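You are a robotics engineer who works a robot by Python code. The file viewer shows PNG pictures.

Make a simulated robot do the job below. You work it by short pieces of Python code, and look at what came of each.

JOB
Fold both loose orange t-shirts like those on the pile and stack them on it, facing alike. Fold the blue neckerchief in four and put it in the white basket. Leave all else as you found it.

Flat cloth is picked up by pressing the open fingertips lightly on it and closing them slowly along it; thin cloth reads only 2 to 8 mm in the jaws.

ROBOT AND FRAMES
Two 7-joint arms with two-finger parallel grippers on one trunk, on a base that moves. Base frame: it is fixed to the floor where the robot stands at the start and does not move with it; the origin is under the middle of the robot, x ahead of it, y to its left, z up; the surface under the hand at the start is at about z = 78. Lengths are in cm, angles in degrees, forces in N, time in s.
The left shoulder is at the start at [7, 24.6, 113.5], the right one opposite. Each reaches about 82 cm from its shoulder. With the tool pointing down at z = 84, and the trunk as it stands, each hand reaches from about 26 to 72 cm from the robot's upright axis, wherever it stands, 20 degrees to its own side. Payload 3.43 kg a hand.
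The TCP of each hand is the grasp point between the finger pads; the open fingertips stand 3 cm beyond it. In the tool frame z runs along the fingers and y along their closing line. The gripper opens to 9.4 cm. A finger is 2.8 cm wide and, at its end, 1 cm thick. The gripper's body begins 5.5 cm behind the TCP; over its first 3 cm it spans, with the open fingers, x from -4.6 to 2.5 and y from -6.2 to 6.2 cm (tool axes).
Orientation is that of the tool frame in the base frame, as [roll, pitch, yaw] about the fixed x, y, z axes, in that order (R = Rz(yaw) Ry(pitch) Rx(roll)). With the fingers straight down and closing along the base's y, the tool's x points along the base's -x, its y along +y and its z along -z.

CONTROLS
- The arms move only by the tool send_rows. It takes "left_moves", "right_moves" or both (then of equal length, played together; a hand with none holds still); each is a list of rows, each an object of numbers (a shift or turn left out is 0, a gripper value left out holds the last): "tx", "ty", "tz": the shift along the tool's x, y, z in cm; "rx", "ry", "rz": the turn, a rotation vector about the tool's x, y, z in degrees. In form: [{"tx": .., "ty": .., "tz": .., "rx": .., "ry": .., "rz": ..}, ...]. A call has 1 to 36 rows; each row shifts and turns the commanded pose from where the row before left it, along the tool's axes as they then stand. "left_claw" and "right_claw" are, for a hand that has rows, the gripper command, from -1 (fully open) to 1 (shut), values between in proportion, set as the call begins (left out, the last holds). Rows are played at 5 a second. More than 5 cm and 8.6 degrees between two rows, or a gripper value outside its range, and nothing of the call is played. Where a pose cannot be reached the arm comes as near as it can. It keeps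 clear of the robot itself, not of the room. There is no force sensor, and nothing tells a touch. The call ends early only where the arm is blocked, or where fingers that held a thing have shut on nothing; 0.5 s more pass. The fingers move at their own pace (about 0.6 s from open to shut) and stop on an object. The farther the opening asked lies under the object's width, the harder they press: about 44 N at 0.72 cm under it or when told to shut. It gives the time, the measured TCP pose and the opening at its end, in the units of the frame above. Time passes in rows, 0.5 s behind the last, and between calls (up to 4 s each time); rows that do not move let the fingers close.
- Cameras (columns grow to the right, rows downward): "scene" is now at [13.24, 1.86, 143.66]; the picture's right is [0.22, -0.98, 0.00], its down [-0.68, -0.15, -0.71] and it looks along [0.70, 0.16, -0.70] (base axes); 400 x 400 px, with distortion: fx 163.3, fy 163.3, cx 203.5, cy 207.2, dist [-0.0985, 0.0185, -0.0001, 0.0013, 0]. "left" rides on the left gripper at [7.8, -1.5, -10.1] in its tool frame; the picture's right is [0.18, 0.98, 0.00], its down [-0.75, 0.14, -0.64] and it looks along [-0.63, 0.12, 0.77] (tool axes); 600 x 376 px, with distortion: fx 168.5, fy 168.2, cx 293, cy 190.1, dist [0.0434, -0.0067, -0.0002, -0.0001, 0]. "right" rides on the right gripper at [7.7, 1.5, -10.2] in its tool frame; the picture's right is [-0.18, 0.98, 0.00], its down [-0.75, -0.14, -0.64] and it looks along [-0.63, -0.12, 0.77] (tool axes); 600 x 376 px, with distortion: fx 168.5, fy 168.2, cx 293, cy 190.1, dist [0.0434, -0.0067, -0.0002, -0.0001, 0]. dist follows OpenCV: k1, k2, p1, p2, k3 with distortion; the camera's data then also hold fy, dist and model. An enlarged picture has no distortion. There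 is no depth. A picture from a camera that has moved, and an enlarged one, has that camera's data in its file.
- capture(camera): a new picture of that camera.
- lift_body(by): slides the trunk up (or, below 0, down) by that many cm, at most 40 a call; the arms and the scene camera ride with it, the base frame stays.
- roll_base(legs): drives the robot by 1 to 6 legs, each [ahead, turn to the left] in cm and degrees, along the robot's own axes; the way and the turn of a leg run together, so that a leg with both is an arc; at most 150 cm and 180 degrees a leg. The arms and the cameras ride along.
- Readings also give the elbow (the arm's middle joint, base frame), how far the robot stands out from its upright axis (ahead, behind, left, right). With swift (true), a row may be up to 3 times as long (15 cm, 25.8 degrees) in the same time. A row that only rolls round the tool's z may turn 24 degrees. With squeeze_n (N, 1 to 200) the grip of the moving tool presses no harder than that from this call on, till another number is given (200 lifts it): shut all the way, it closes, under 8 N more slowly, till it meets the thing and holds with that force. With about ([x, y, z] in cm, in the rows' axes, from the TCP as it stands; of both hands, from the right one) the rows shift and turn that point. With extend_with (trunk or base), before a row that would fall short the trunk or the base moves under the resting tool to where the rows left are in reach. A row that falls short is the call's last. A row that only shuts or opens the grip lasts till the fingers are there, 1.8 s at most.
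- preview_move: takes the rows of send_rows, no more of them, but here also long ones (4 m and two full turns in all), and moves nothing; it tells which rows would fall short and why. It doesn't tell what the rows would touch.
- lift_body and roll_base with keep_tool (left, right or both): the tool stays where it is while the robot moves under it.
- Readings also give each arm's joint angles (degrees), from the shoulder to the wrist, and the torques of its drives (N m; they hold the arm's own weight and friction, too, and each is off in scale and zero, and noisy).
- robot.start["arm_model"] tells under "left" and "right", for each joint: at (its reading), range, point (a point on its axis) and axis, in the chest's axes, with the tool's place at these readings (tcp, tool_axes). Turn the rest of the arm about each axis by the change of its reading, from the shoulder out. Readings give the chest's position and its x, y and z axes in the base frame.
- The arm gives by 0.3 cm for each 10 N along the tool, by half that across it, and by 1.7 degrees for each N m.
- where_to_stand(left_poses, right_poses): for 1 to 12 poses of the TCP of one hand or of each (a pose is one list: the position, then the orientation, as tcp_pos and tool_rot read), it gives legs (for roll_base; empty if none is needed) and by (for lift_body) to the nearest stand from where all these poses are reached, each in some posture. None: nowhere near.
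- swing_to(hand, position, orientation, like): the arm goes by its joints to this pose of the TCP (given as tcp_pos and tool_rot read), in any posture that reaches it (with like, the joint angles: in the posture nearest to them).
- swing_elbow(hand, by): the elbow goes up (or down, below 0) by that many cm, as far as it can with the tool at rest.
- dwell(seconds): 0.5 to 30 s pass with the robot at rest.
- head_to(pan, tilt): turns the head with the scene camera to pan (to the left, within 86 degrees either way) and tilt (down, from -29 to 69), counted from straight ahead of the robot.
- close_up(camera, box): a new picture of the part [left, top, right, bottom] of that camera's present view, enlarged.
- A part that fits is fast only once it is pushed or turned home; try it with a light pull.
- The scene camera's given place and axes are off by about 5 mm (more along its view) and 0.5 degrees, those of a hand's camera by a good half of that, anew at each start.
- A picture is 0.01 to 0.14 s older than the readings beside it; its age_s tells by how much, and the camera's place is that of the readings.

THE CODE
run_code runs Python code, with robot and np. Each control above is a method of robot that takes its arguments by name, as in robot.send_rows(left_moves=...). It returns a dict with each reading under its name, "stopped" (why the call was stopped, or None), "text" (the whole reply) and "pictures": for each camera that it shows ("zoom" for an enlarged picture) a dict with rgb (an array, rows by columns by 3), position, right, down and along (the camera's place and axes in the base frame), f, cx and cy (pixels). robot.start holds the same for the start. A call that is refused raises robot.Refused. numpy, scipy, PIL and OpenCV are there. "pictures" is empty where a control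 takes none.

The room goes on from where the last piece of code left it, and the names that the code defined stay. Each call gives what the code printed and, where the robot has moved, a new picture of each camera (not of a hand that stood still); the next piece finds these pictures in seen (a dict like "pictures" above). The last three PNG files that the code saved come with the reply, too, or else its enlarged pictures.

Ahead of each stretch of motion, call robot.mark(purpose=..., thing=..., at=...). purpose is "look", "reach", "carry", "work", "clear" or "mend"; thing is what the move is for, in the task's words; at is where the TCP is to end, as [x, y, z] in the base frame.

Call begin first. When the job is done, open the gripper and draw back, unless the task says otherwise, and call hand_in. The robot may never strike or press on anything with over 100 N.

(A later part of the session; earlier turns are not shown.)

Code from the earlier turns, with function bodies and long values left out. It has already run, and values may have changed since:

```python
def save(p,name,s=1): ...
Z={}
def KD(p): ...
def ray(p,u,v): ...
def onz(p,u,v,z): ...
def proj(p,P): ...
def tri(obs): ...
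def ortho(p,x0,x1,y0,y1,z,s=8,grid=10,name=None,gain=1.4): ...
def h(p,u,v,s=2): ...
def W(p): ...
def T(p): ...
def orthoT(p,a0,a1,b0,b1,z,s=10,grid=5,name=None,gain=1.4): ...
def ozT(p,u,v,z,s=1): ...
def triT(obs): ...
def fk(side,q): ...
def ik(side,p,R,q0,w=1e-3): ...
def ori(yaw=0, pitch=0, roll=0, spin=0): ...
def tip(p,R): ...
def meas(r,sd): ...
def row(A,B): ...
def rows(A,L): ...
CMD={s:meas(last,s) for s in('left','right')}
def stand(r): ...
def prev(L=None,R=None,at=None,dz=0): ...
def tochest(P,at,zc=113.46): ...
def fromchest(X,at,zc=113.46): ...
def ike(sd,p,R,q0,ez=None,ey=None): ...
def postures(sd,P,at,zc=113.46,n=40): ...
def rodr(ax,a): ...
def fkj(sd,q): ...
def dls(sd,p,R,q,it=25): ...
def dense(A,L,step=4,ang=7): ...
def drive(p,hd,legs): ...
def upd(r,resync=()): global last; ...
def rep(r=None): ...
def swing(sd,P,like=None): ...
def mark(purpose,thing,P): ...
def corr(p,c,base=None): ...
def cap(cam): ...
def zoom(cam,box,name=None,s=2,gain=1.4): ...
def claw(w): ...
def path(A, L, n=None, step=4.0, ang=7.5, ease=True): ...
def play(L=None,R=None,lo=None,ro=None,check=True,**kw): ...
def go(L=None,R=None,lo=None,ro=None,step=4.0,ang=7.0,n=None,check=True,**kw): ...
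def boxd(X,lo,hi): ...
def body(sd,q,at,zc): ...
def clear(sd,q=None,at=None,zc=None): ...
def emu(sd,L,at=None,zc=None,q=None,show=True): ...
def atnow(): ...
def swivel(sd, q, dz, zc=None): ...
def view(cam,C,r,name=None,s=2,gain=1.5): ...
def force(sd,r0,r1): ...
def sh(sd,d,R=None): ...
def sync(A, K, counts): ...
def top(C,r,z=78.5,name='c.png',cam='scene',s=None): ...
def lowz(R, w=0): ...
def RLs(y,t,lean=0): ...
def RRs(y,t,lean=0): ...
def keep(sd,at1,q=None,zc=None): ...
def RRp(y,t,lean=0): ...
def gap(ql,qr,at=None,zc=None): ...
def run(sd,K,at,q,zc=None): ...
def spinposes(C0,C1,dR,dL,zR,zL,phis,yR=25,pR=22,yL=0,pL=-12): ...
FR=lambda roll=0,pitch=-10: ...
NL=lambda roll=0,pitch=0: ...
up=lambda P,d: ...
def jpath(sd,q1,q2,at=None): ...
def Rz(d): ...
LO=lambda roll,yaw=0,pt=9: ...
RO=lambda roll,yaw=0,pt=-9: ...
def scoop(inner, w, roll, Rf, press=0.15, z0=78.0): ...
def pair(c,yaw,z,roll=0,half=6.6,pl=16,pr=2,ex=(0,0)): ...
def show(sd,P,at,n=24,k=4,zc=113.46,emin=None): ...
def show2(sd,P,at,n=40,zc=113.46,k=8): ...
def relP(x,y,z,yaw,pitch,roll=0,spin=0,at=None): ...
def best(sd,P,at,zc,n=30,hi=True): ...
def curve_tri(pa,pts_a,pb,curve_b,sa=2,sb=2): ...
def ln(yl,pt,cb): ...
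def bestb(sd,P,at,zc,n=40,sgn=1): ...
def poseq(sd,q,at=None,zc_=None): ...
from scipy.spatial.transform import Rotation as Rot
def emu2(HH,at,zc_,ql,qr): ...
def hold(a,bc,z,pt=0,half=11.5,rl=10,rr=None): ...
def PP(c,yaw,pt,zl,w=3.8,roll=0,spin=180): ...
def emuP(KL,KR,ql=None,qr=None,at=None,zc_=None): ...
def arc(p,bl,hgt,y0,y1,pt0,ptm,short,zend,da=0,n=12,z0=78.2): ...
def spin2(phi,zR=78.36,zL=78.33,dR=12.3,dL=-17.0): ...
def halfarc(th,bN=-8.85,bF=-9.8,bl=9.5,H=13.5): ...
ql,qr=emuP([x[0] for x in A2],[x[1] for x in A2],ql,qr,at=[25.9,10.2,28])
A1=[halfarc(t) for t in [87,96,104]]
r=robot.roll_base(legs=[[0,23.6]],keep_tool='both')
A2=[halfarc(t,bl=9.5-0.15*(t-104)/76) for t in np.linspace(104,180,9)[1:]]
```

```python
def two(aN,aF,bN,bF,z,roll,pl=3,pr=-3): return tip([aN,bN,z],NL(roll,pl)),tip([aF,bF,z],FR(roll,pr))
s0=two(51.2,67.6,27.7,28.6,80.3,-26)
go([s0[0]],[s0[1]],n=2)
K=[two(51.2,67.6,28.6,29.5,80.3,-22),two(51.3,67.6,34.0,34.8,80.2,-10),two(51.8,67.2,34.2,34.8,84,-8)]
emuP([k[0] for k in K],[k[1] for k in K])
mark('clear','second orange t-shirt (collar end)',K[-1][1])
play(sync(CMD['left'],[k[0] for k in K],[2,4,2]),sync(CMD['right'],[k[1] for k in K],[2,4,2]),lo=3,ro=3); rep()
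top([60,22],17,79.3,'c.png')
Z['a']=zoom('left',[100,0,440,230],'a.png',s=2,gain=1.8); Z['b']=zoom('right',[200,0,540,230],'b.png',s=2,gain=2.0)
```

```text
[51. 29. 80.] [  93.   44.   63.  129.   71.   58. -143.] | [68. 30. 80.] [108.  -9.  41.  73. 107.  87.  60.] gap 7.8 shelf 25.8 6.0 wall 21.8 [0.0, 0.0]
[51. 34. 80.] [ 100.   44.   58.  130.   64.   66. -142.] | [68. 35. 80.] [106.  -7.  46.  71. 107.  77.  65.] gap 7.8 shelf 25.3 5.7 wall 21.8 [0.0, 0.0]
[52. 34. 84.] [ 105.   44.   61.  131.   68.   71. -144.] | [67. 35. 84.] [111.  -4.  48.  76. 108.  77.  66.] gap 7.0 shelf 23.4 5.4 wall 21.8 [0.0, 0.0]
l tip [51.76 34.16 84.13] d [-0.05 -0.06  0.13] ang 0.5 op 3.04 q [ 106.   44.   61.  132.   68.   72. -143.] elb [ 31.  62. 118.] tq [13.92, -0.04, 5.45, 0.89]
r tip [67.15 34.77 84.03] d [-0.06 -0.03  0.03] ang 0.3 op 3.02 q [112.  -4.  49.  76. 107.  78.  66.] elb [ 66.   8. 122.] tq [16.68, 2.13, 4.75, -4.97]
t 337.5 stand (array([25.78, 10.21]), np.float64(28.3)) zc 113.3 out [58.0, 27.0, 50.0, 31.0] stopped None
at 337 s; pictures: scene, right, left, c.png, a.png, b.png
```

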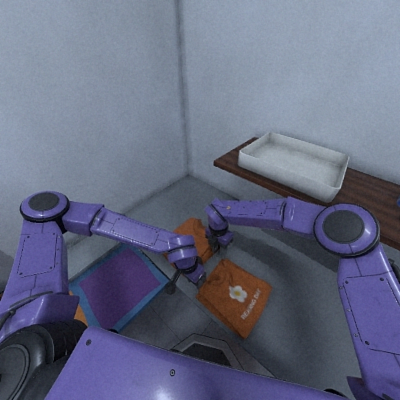

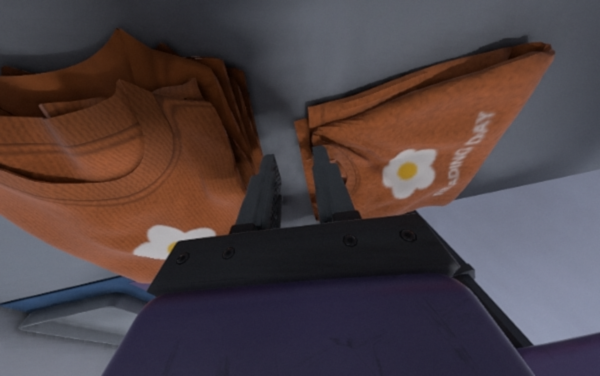

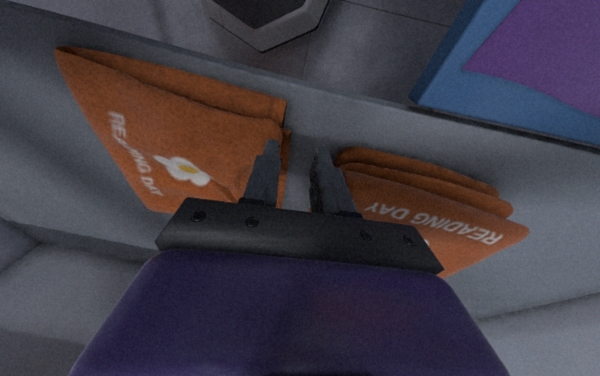

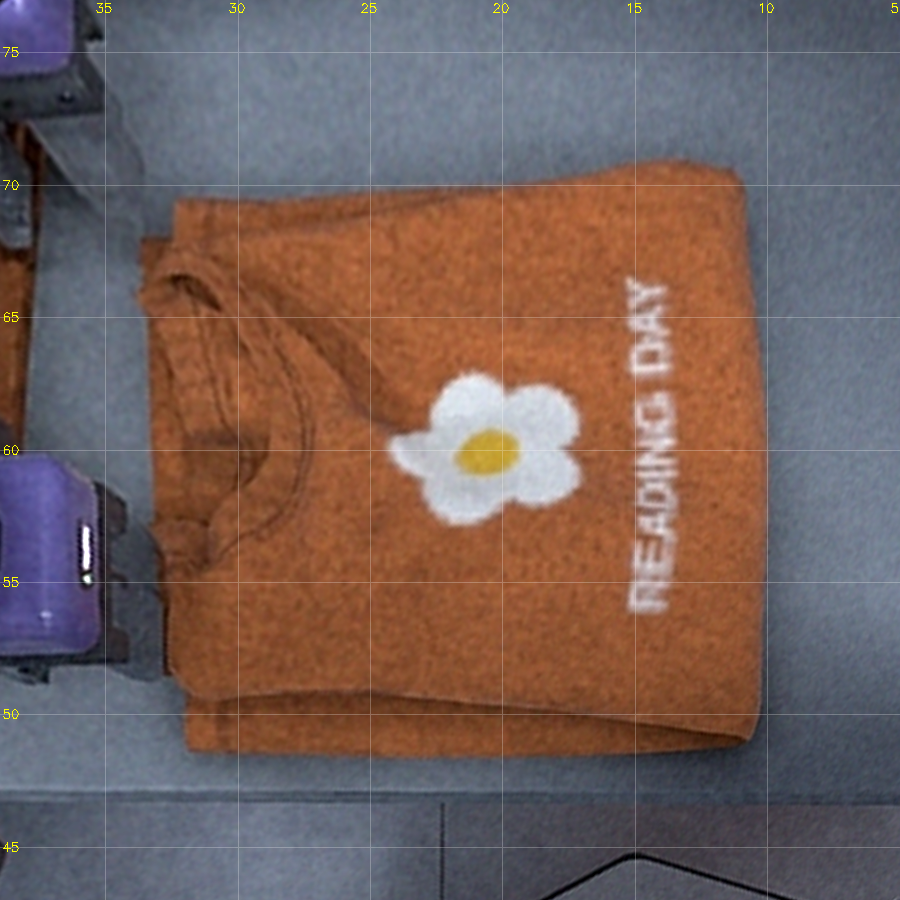

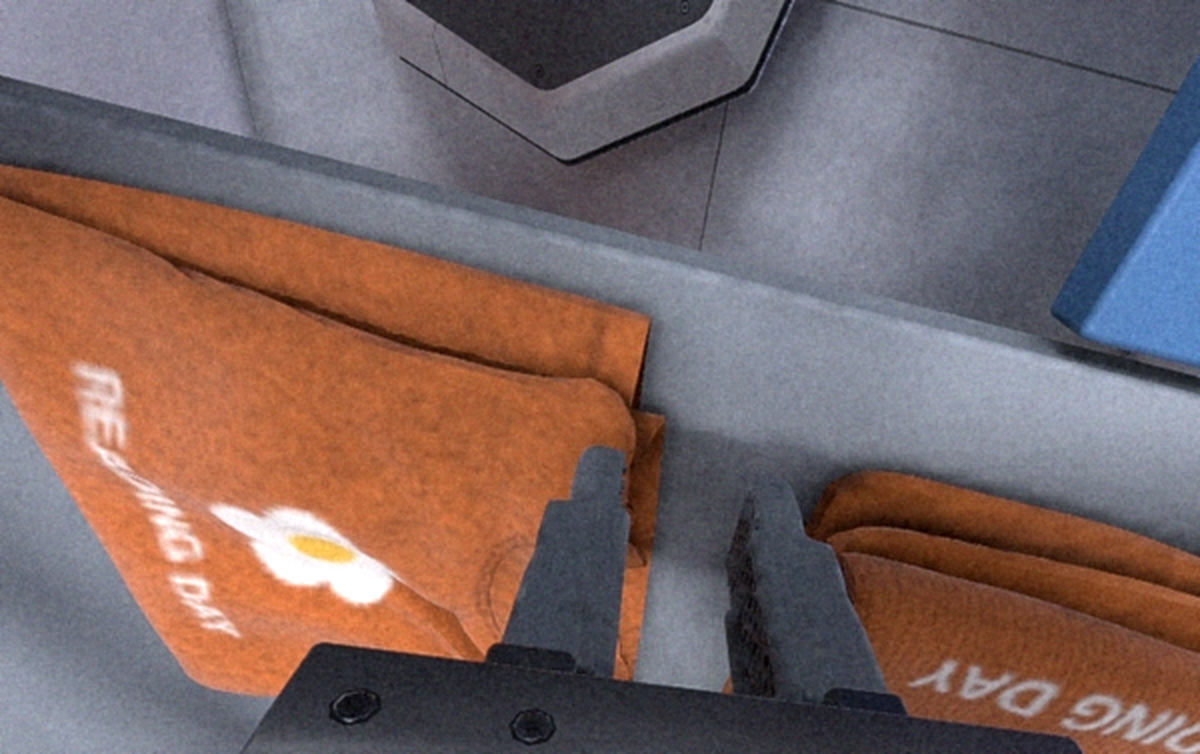

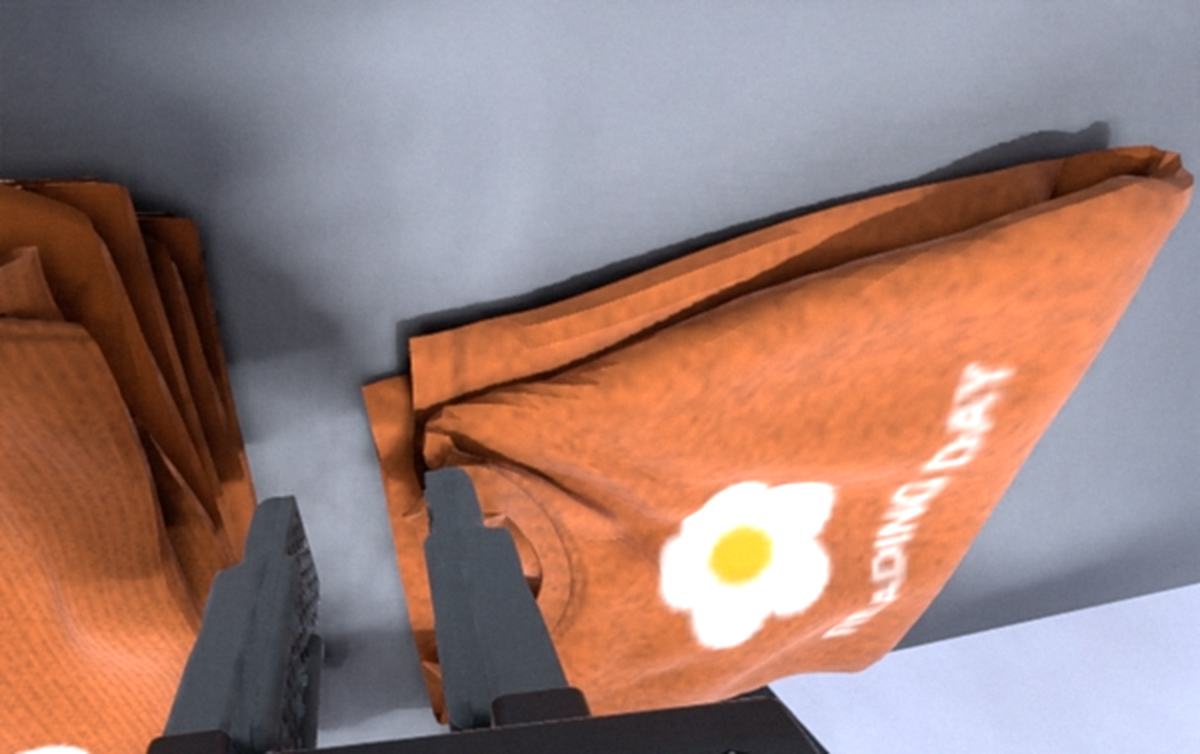

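```python
iN=np.array([52.7,27.7]); iF=np.array([66.2,28.2])
gN=scoop(iN,6.2,-8.5,LO); gF=scoop(iF,6.2,-8.5,RO)
print(np.round(gN[0]+3*gN[1][:,2],2),np.round(gF[0]+3*gF[1][:,2],2))
# flip of the left wrist on the way
R0=CMD['left'][1]; R1=gN[1]
def slerp(Ra,Rb,t): return (Rot.from_matrix(Ra)*Rot.from_rotvec(t*(Rot.from_matrix(Ra).inv()*Rot.from_matrix(Rb)).as_rotvec())).as_matrix()
KL=[tip([51.8,33,85],ori(0,6,-8,-90)),tip([52.7,31,83],R1),gN]
KR=[tip([67,33,84.5],RO(-8)),tip([66.2,31.4,83],gF[1]),gF]
ql,qr=emuP(KL,KR)
ql,qr=emuP([scoop(iN,1,-19,LO)],[scoop(iF,1,-19,RO)],ql,qr)
K=[pair((59.4,26,),0,92,-10,6.75,12,-4),pair((58,26),-15,103,0,6.75,14,0),pair((56,38),-55,104,0,6.75),pair((56,49),-90,104,0,6.75),pair((63,49),-90,94.5,-10,6.75),pair((70.4,49),-90,85.5,-25,6.75)]
emuP([k[0] for k in K],[k[1] for k in K],ql,qr);
top([64,49],17,83.5,'c.png')
```

```text
[52.77 30.77 78.61] [66.13 31.27 78.61]
[52. 33. 85.] [ 94.  54.  71. 135.  64.  70. -57.] | [67. 33. 84.] [111.  -7.  47.  71. 109.  89.  57.] gap 6.2 shelf 25.4 5.3 wall 21.8 [0.0, 0.0]
[53. 31. 83.] [ 82.  45.  80. 134.  46.  84.  38.] | [66. 31. 83.] [111.   2.  49.  83. 109.  77.  64.] gap 2.9 shelf 23.0 3.8 wall 21.8 [0.0, 0.0]
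[53. 31. 79.] [ 77.  43.  76. 130.  41.  80.  39.] | [66. 31. 79.] [105.   1.  47.  80. 108.  73.  65.] gap 2.7 shelf 26.1 3.7 wall 21.8 [0.0, 0.0]
[53. 28. 79.] [ 67.  52.  82. 129.  56.  60.  31.] | [66. 29. 78.] [104. -12.  40.  68. 107.  93.  55.] gap 2.5 shelf 27.2 6.8 wall 21.8 [0.0, 0.0]
[53. 26. 92.] [ 85.  46.  92. 140.  57.  82.  42.] | [66. 26. 92.] [128.   3.  48.  94. 108.  89.  63.] gap 2.2 shelf 19.3 6.2 wall 21.8 [0.0, 0.0]
[ 51.  28. 103.] [102.  45. 103. 138.  74.  97.  22.] | [ 65.  24. 103.] [144.  15.  53. 105. 112.  91.  78.] gap 1.7 shelf 19.1 2.6 wall 21.8 [0.0, 0.0]
[ 52.  44. 104.] [101.  66.  97. 121.  84. 108. -61.] | [ 60.  32. 104.] [141.  -1.  55.  88. 123.  94. 115.] gap 1.6 shelf 19.2 9.4 wall 21.8 [0.0, 0.0]
[ 56.  56. 104.] [ 109.   55.   82.   88.   74.  131. -129.] | [ 56.  42. 104.] [136. -18.  54.  65. 132.  98. 146.] gap 1.6 shelf 16.4 12.6 wall 21.8 [0.0, 0.0]
[63. 56. 94.] [  99.   33.   75.   62.   73.  130. -139.] | [63. 42. 94.] [116. -16.  46.  53. 131.  97. 134.] gap 1.5 shelf 9.4 2.7 wall 21.8 [0.0, 0.0]
[70. 56. 86.] [  87.    5.   67.   21.   65.  139. -164.] | [70. 42. 86.] [ 92. -20.  29.  20. 138. 112. 109.] gap 1.5 shelf 9.5 3.7 wall 21.8 [3.8, 1.7]
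at 337 s; pictures: c.png
```

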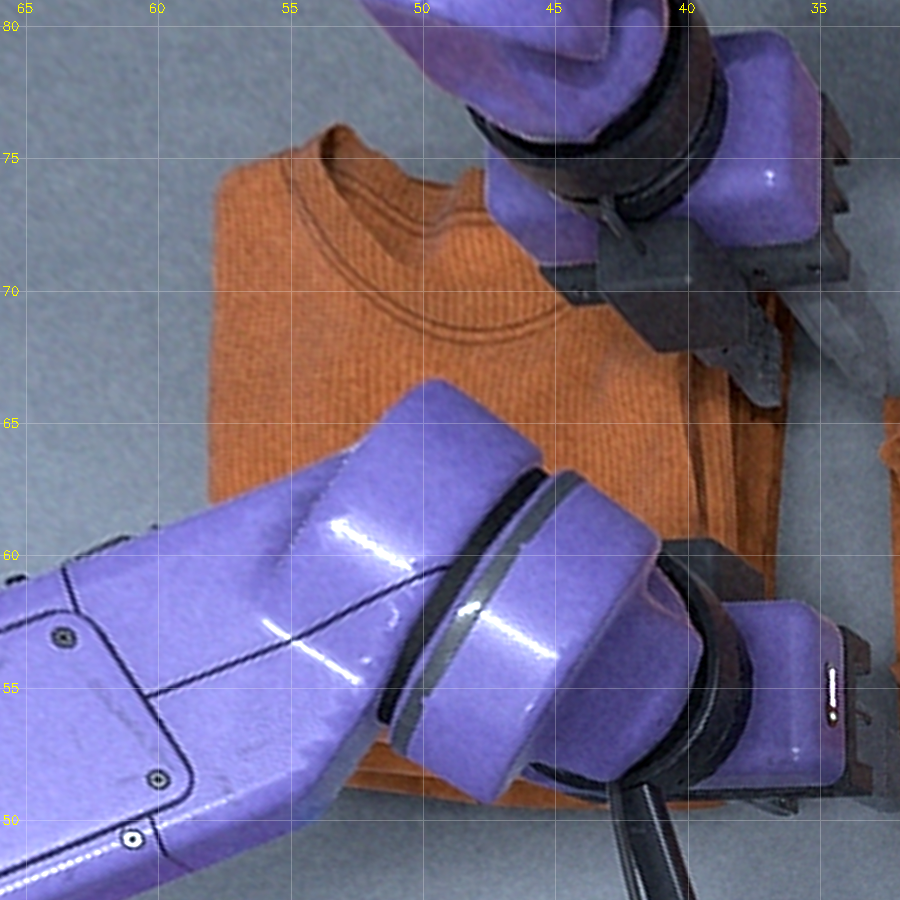

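```python
mark('reach','folded second t-shirt (open end)',gF)
KL=[tip([51.6,33,85],ori(0,7,-8,-90)),tip([52.7,31,82.5],R1),up(gN,1.3)]
KR=[tip([67.3,33,84.5],RO(-8)),tip([66.4,31.4,82.5],gF[1]),up(gF,1.3)]
Lr=sync(CMD['left'],KL,[11,11,2]); Rr=sync(CMD['right'],KR,[11,11,2])
rr=rows(CMD['left'],Lr); print(max(np.linalg.norm([x['rx'],x['ry'],x['rz']]) for x in rr))
play(Lr,Rr,lo=6.2,ro=6.2); rep()
Z['a']=zoom('left',[170,60,430,250],'a.png',s=2,gain=1.8); Z['b']=zoom('right',[170,60,430,250],'b.png',s=2,gain=2.0)
```

```text
8.186163909272642
l tip [52.67 30.74 79.99] d [-0.1  -0.04  0.08] ang 0.3 op 6.23 q [ 78.  44.  77. 132.  42.  82.  39.] elb [ 31.  62. 108.] tq [13.71, 1.02, 5.8, 4.39]
r tip [66.08 31.13 79.9 ] d [-0.06 -0.12 -0.01] ang 0.3 op 6.23 q [107.   0.  47.  81. 109.  74.  65.] elb [ 68.   7. 120.] tq [17.23, 1.3, 4.89, -3.8]
t 342.8 stand (array([25.78, 10.22]), np.float64(28.3)) zc 113.43 out [57.0, 27.0, 50.0, 31.0] stopped None
at 343 s; pictures: scene, right, left, a.png, b.png
```

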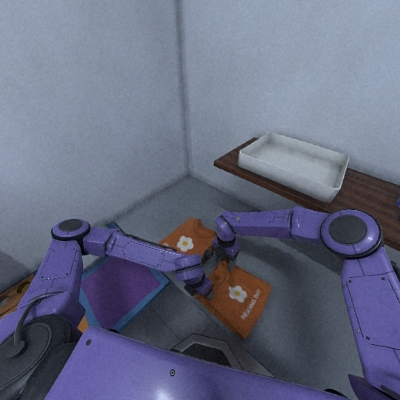

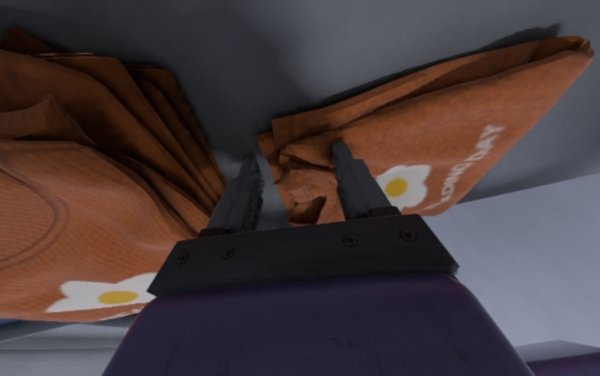

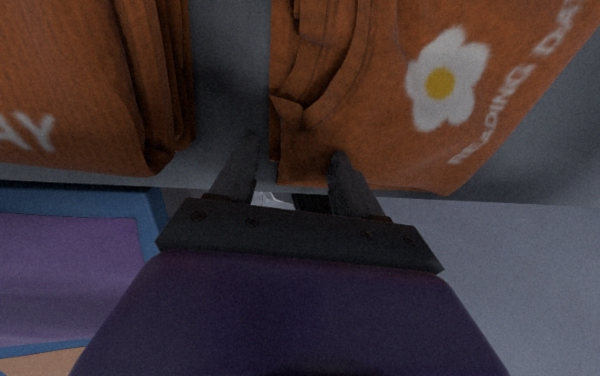

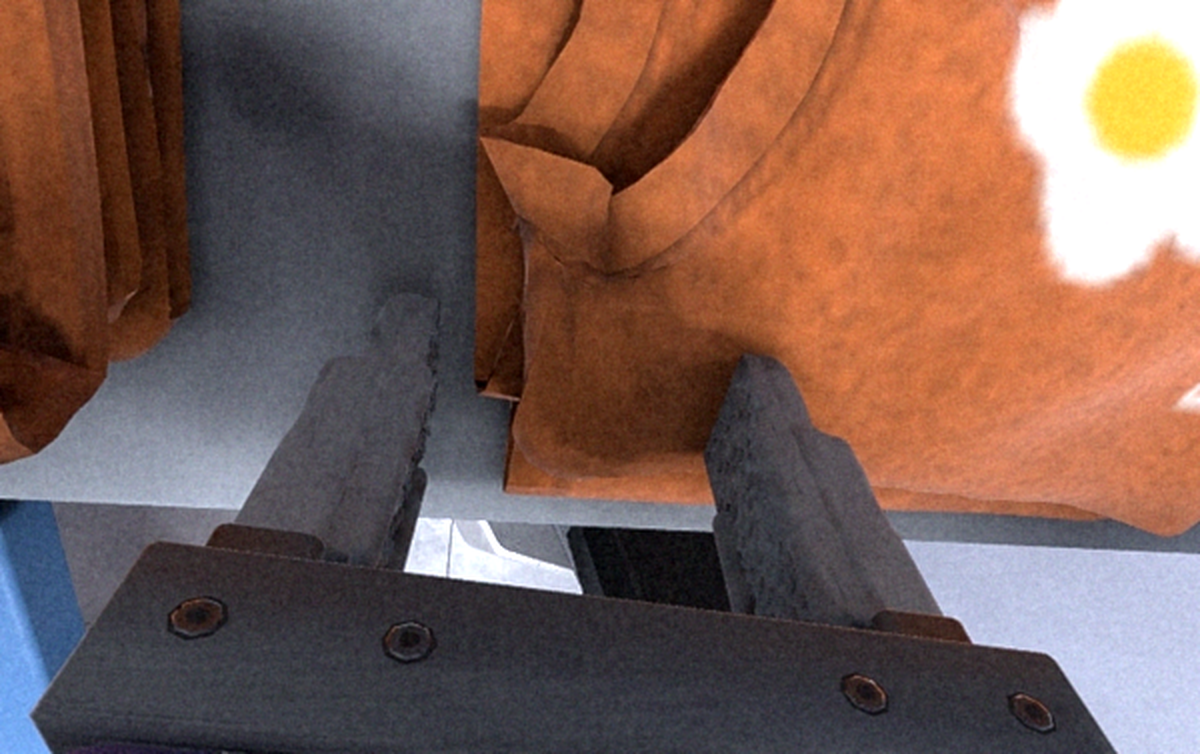

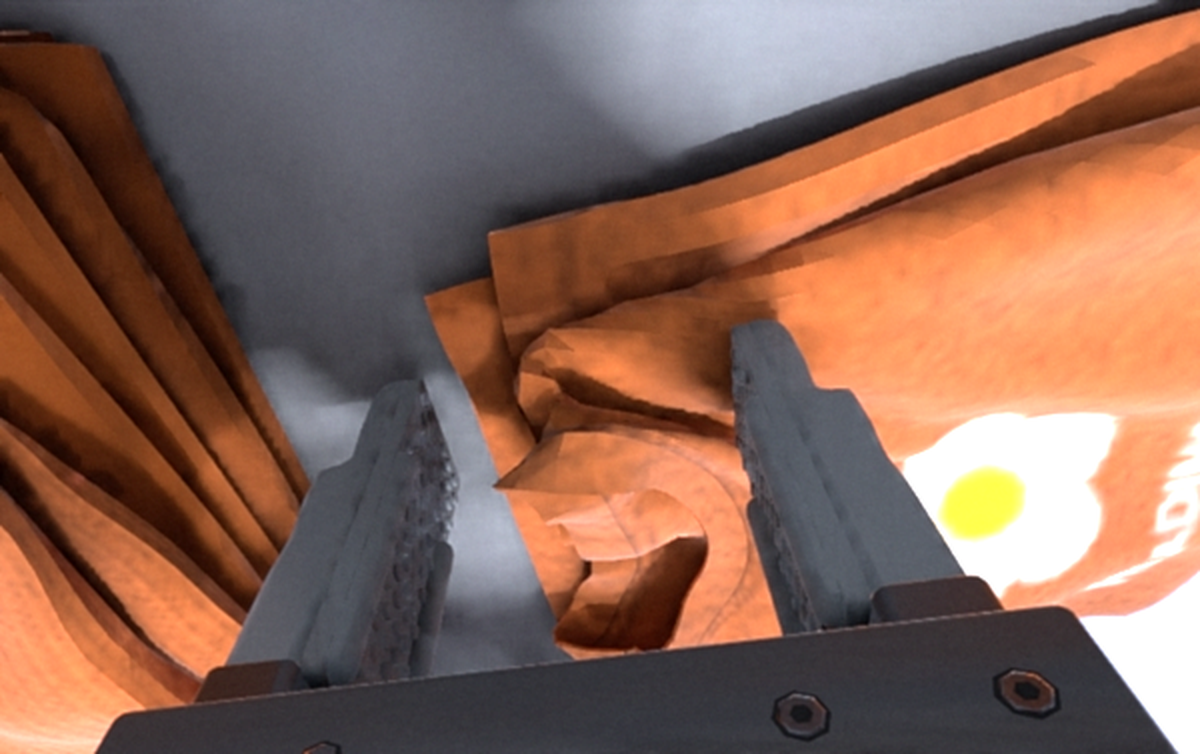

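```python
mark('reach','folded second t-shirt (pinch open end)',scoop(iF,1,-19,RO))
go([scoop(iN,6.2,-9.5,LO,0.12)],[scoop(iF,6.2,-8.5,RO,0.12)],n=2); rep()
def step_(w,rl,rr_,n=2,pr=0.12,op=None):
    op=w if op is None else op
    try: go([scoop(iN,w,rl,LO,pr)],[scoop(iF,w,rr_,RO,pr)],lo=op,ro=op,n=n,squeeze_n=30)
    except Exception as e: print('EXC',e)
step_(5,-11.5,-10.5); step_(3.8,-14.5,-13.5); step_(2.6,-18,-17); step_(1.0,-20,-19,n=4,pr=-0.05,op=0); rep()
Z['a']=zoom('left',[170,60,430,250],'a.png',s=2,gain=1.8); Z['b']=zoom('right',[170,60,430,250],'b.png',s=2,gain=2.0)
```

```text
l tip [52.79 30.68 79.46] d [-0.09 -0.01  0.21] ang 0.7 op 6.25 q [ 74.  51.  79. 132.  47.  70.  36.] elb [ 28.  63. 107.] tq [12.27, 0.41, 4.68, 5.16]
r tip [65.98 31.15 79.28] d [-0.11 -0.03  0.21] ang 0.3 op 6.21 q [106.  -7.  44.  74. 108.  82.  62.] elb [ 66.  10. 119.] tq [15.72, 2.03, 2.07, -4.2]
t 343.9 stand (array([25.78, 10.22]), np.float64(28.3)) zc 113.46 out [57.0, 27.0, 52.0, 31.0] stopped None
l tip [52.65 28.1  79.15] d [-0.1  -0.05  0.31] ang 0.4 op 0.68 q [ 68.  53.  82. 130.  57.  59.  30.] elb [ 26.  63. 106.] tq [10.54, 1.48, 4.3, 3.48]
r tip [66.05 28.59 78.99] d [-0.12 -0.04  0.29] ang 0.4 op 0.87 q [104. -12.  40.  68. 107.  94.  55.] elb [ 64.  12. 118.] tq [13.55, 1.71, 1.81, -3.48]
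t 348.6 stand (array([25.78, 10.21]), np.float64(28.3)) zc 113.45 out [57.0, 27.0, 53.0, 31.0] stopped None
at 349 s; pictures: scene, right, left, a.png, b.png
```

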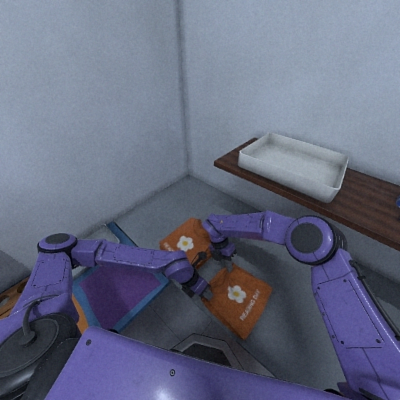

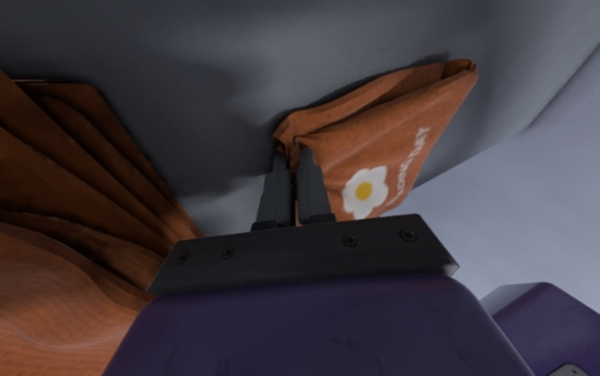

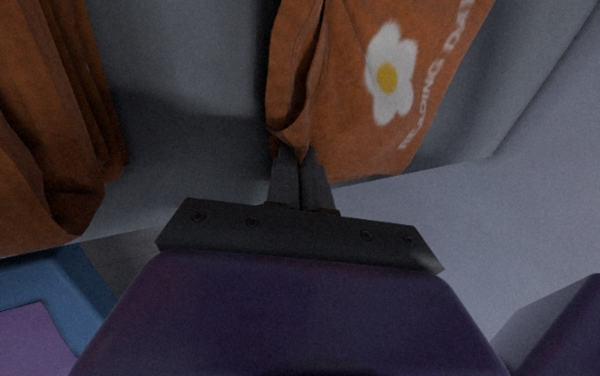

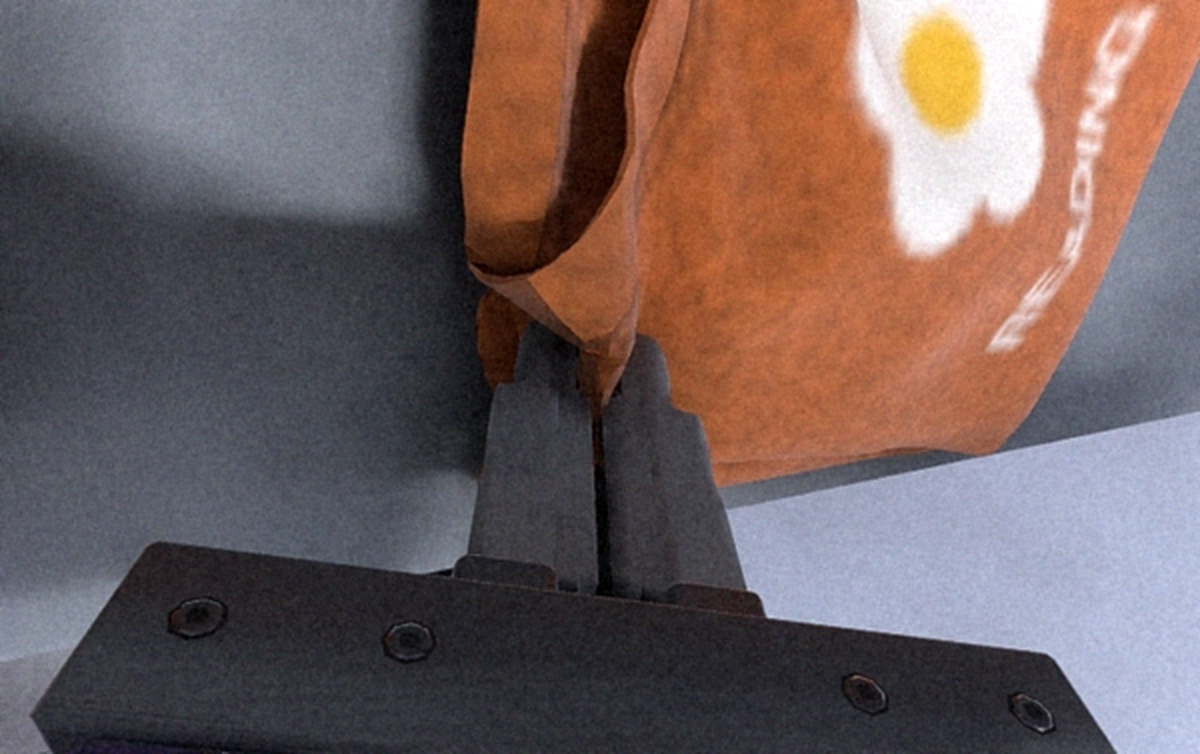

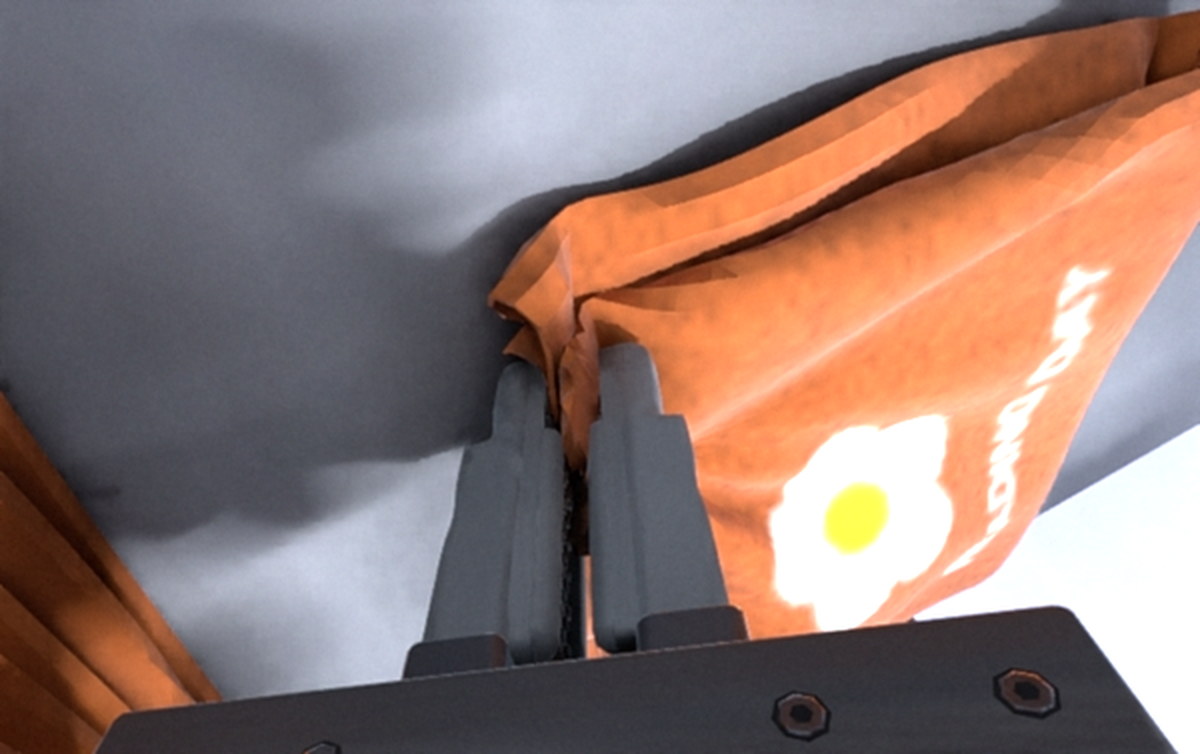

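```python
K=[pair((59.4,27.5),2,83,-17,6.73,9,-9),pair((59.2,24.5),1,92,-10,6.73,12,-4)]
emuP([k[0] for k in K],[k[1] for k in K])
mark('carry','folded second t-shirt',pair((70.4,48.7),-90,85.5,-8,6.73)[1])
play(sync(CMD['left'],[k[0] for k in K],[3,4]),sync(CMD['right'],[k[1] for k in K],[3,4])); rep()
Z['a']=zoom('left',[170,0,500,230],'a.png',s=2,gain=1.8); Z['b']=zoom('right',[170,0,500,230],'b.png',s=2,gain=2.0)
Z['c']=zoom('scene',[170,230,290,345],'c.png',s=2,gain=1.9)
```

```text
[53. 27. 83.] [ 73.  51.  84. 134.  54.  66.  38.] | [66. 28. 83.] [112.  -7.  42.  78. 108.  92.  55.] gap 2.6 shelf 24.1 6.2 wall 21.8 [0.0, 0.0]
[52. 24. 92.] [ 86.  42.  91. 141.  55.  82.  47.] | [66. 25. 92.] [129.   5.  47.  98. 108.  87.  64.] gap 2.1 shelf 19.6 6.5 wall 21.8 [0.0, 0.0]
l tip [52.46 24.27 92.09] d [-0.01 -0.13  0.1 ] ang 0.3 op 0.67 q [ 86.  42.  91. 141.  54.  82.  47.] elb [ 33.  61. 112.] tq [12.44, 1.08, 6.01, 1.83]
r tip [65.87 24.54 92.09] d [-0.06 -0.07  0.09] ang 0.2 op 0.78 q [129.   5.  47.  98. 108.  87.  64.] elb [ 65.   3. 130.] tq [14.59, 2.79, 4.21, -5.51]
t 350.6 stand (array([25.78, 10.21]), np.float64(28.3)) zc 113.45 out [53.0, 27.0, 48.0, 32.0] stopped None
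at 351 s; pictures: scene, right, left, a.png, b.png, c.png
```

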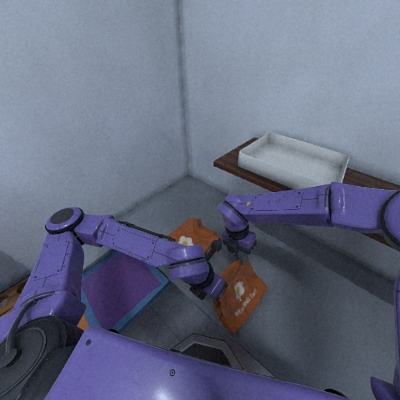

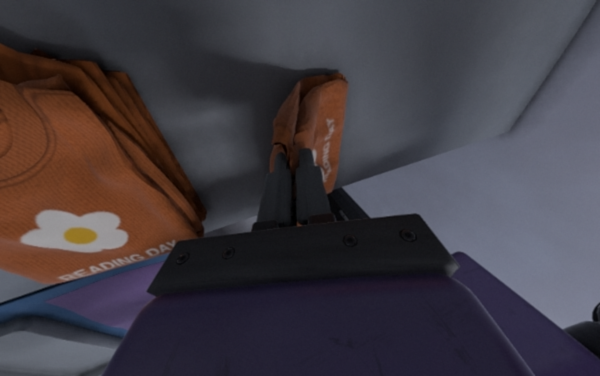

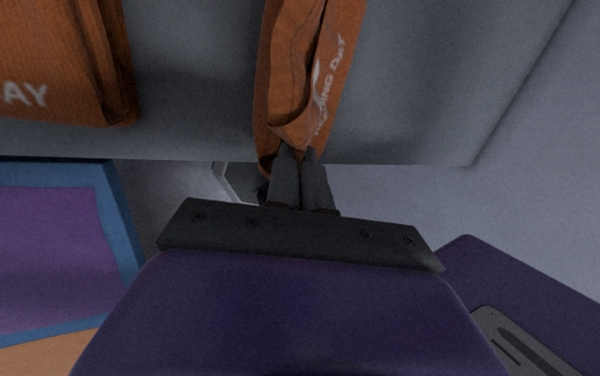

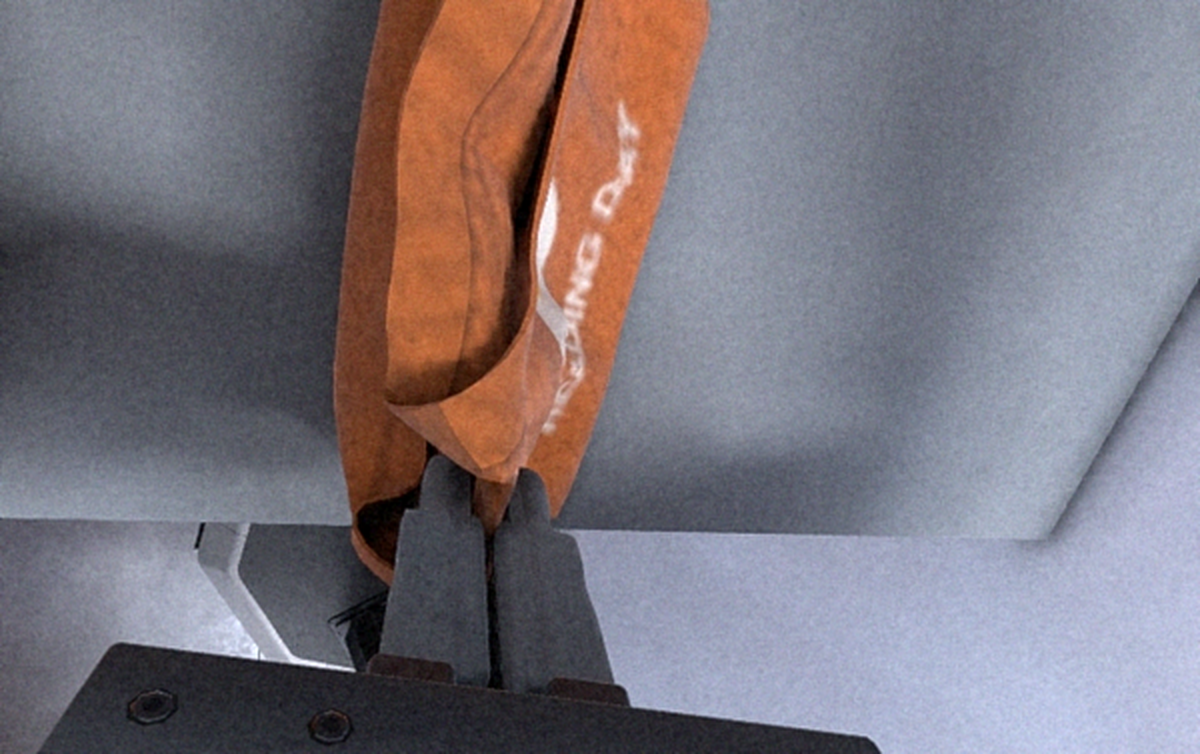

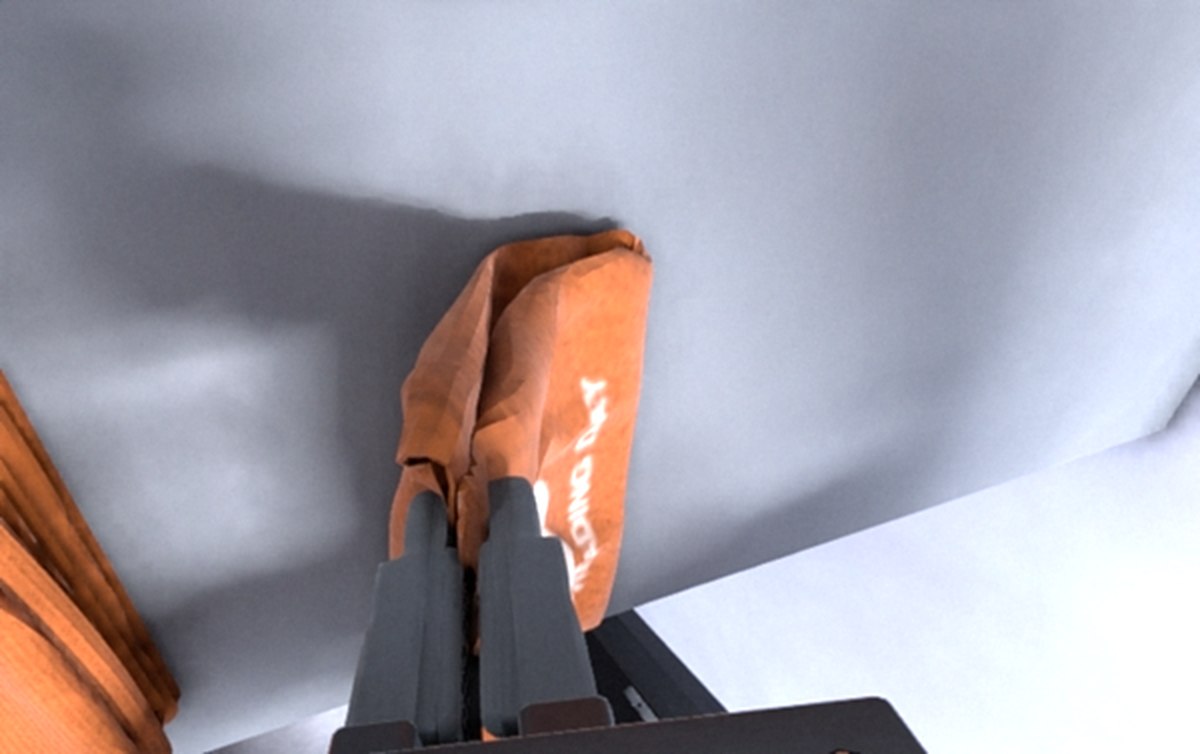

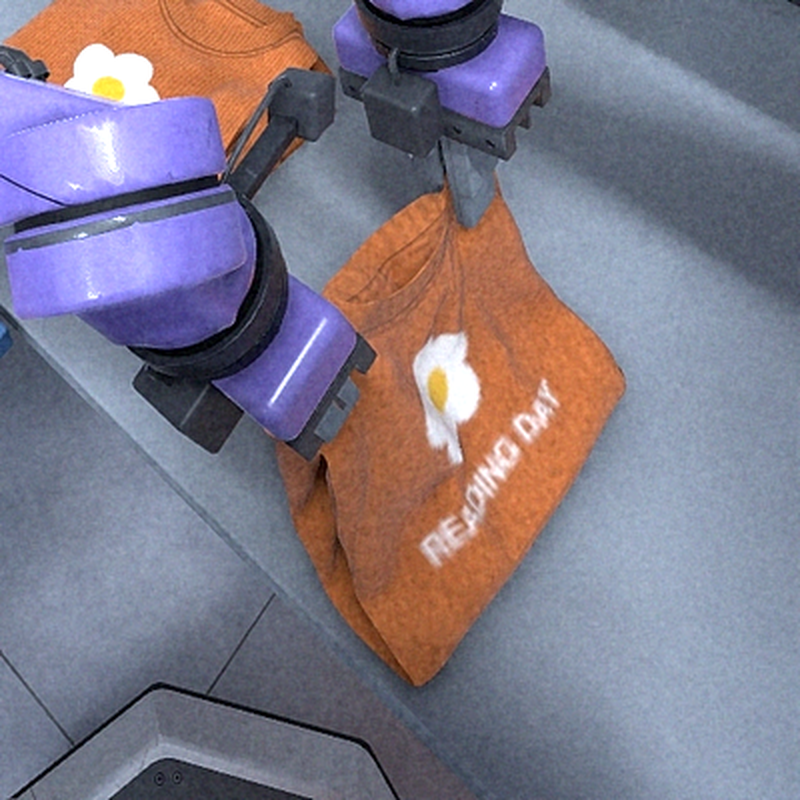

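```python
K=[pair((58,25),-12,102,-4,6.73,15,2),pair((56.5,30),-35,105,0,6.73),pair((55.5,40),-65,105,0,6.73),pair((55.5,48.7),-90,105,0,6.73)]
emuP([k[0] for k in K],[k[1] for k in K])
play(sync(CMD['left'],[k[0] for k in K],[5,4,6,6]),sync(CMD['right'],[k[1] for k in K],[5,4,6,6])); rep()
Z['a']=zoom('left',[100,0,500,230],'a.png',s=2,gain=1.8); Z['b']=zoom('right',[100,0,500,230],'b.png',s=2,gain=2.0)
Z['c']=zoom('scene',[135,185,245,295],'c.png',s=2,gain=1.9)
```

```text
[ 51.  26. 102.] [ 95.  44. 105. 140.  70.  95.  27.] | [ 65.  24. 102.] [144.  12.  51. 105. 112.  92.  75.] gap 1.3 shelf 19.2 2.9 wall 21.8 [0.0, 0.0]
[ 51.  34. 105.] [ 97.  58. 108. 135.  82. 100. -16.] | [ 62.  26. 105.] [147.  10.  54. 101. 118.  93.  97.] gap 1.6 shelf 20.2 6.3 wall 21.8 [0.0, 0.0]
[ 53.  46. 105.] [100.  64.  99. 114.  81. 117. -79.] | [ 58.  34. 105.] [143.  -4.  55.  86. 127.  94. 124.] gap 1.6 shelf 18.7 11.6 wall 21.8 [0.0, 0.0]
[ 56.  55. 105.] [ 108.   55.   85.   90.   71.  134. -130.] | [ 56.  42. 105.] [138. -18.  53.  66. 133.  98. 145.] gap 1.6 shelf 16.6 13.1 wall 21.8 [0.0, 0.0]
l tip [ 55.39  55.27 105.27] d [-0.12 -0.18  0.28] ang 0.6 op 0.67 q [ 110.   56.   83.   90.   72.  133. -129.] elb [ 25.  63. 120.] tq [16.95, -0.66, 7.08, -0.77]
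r tip [ 55.36  41.97 104.91] d [-0.15  0.02 -0.09] ang 0.5 op 0.74 q [127. -13.  67.  64. 112. 105. 151.] elb [ 59.  10. 129.] tq [13.9, 6.77, 4.51, -6.32]
t 356.2 stand (array([25.78, 10.22]), np.float64(28.3)) zc 113.37 out [58.0, 27.0, 54.0, 31.0] stopped None
at 358 s; pictures: scene, right, left, a.png, b.png, c.png
```

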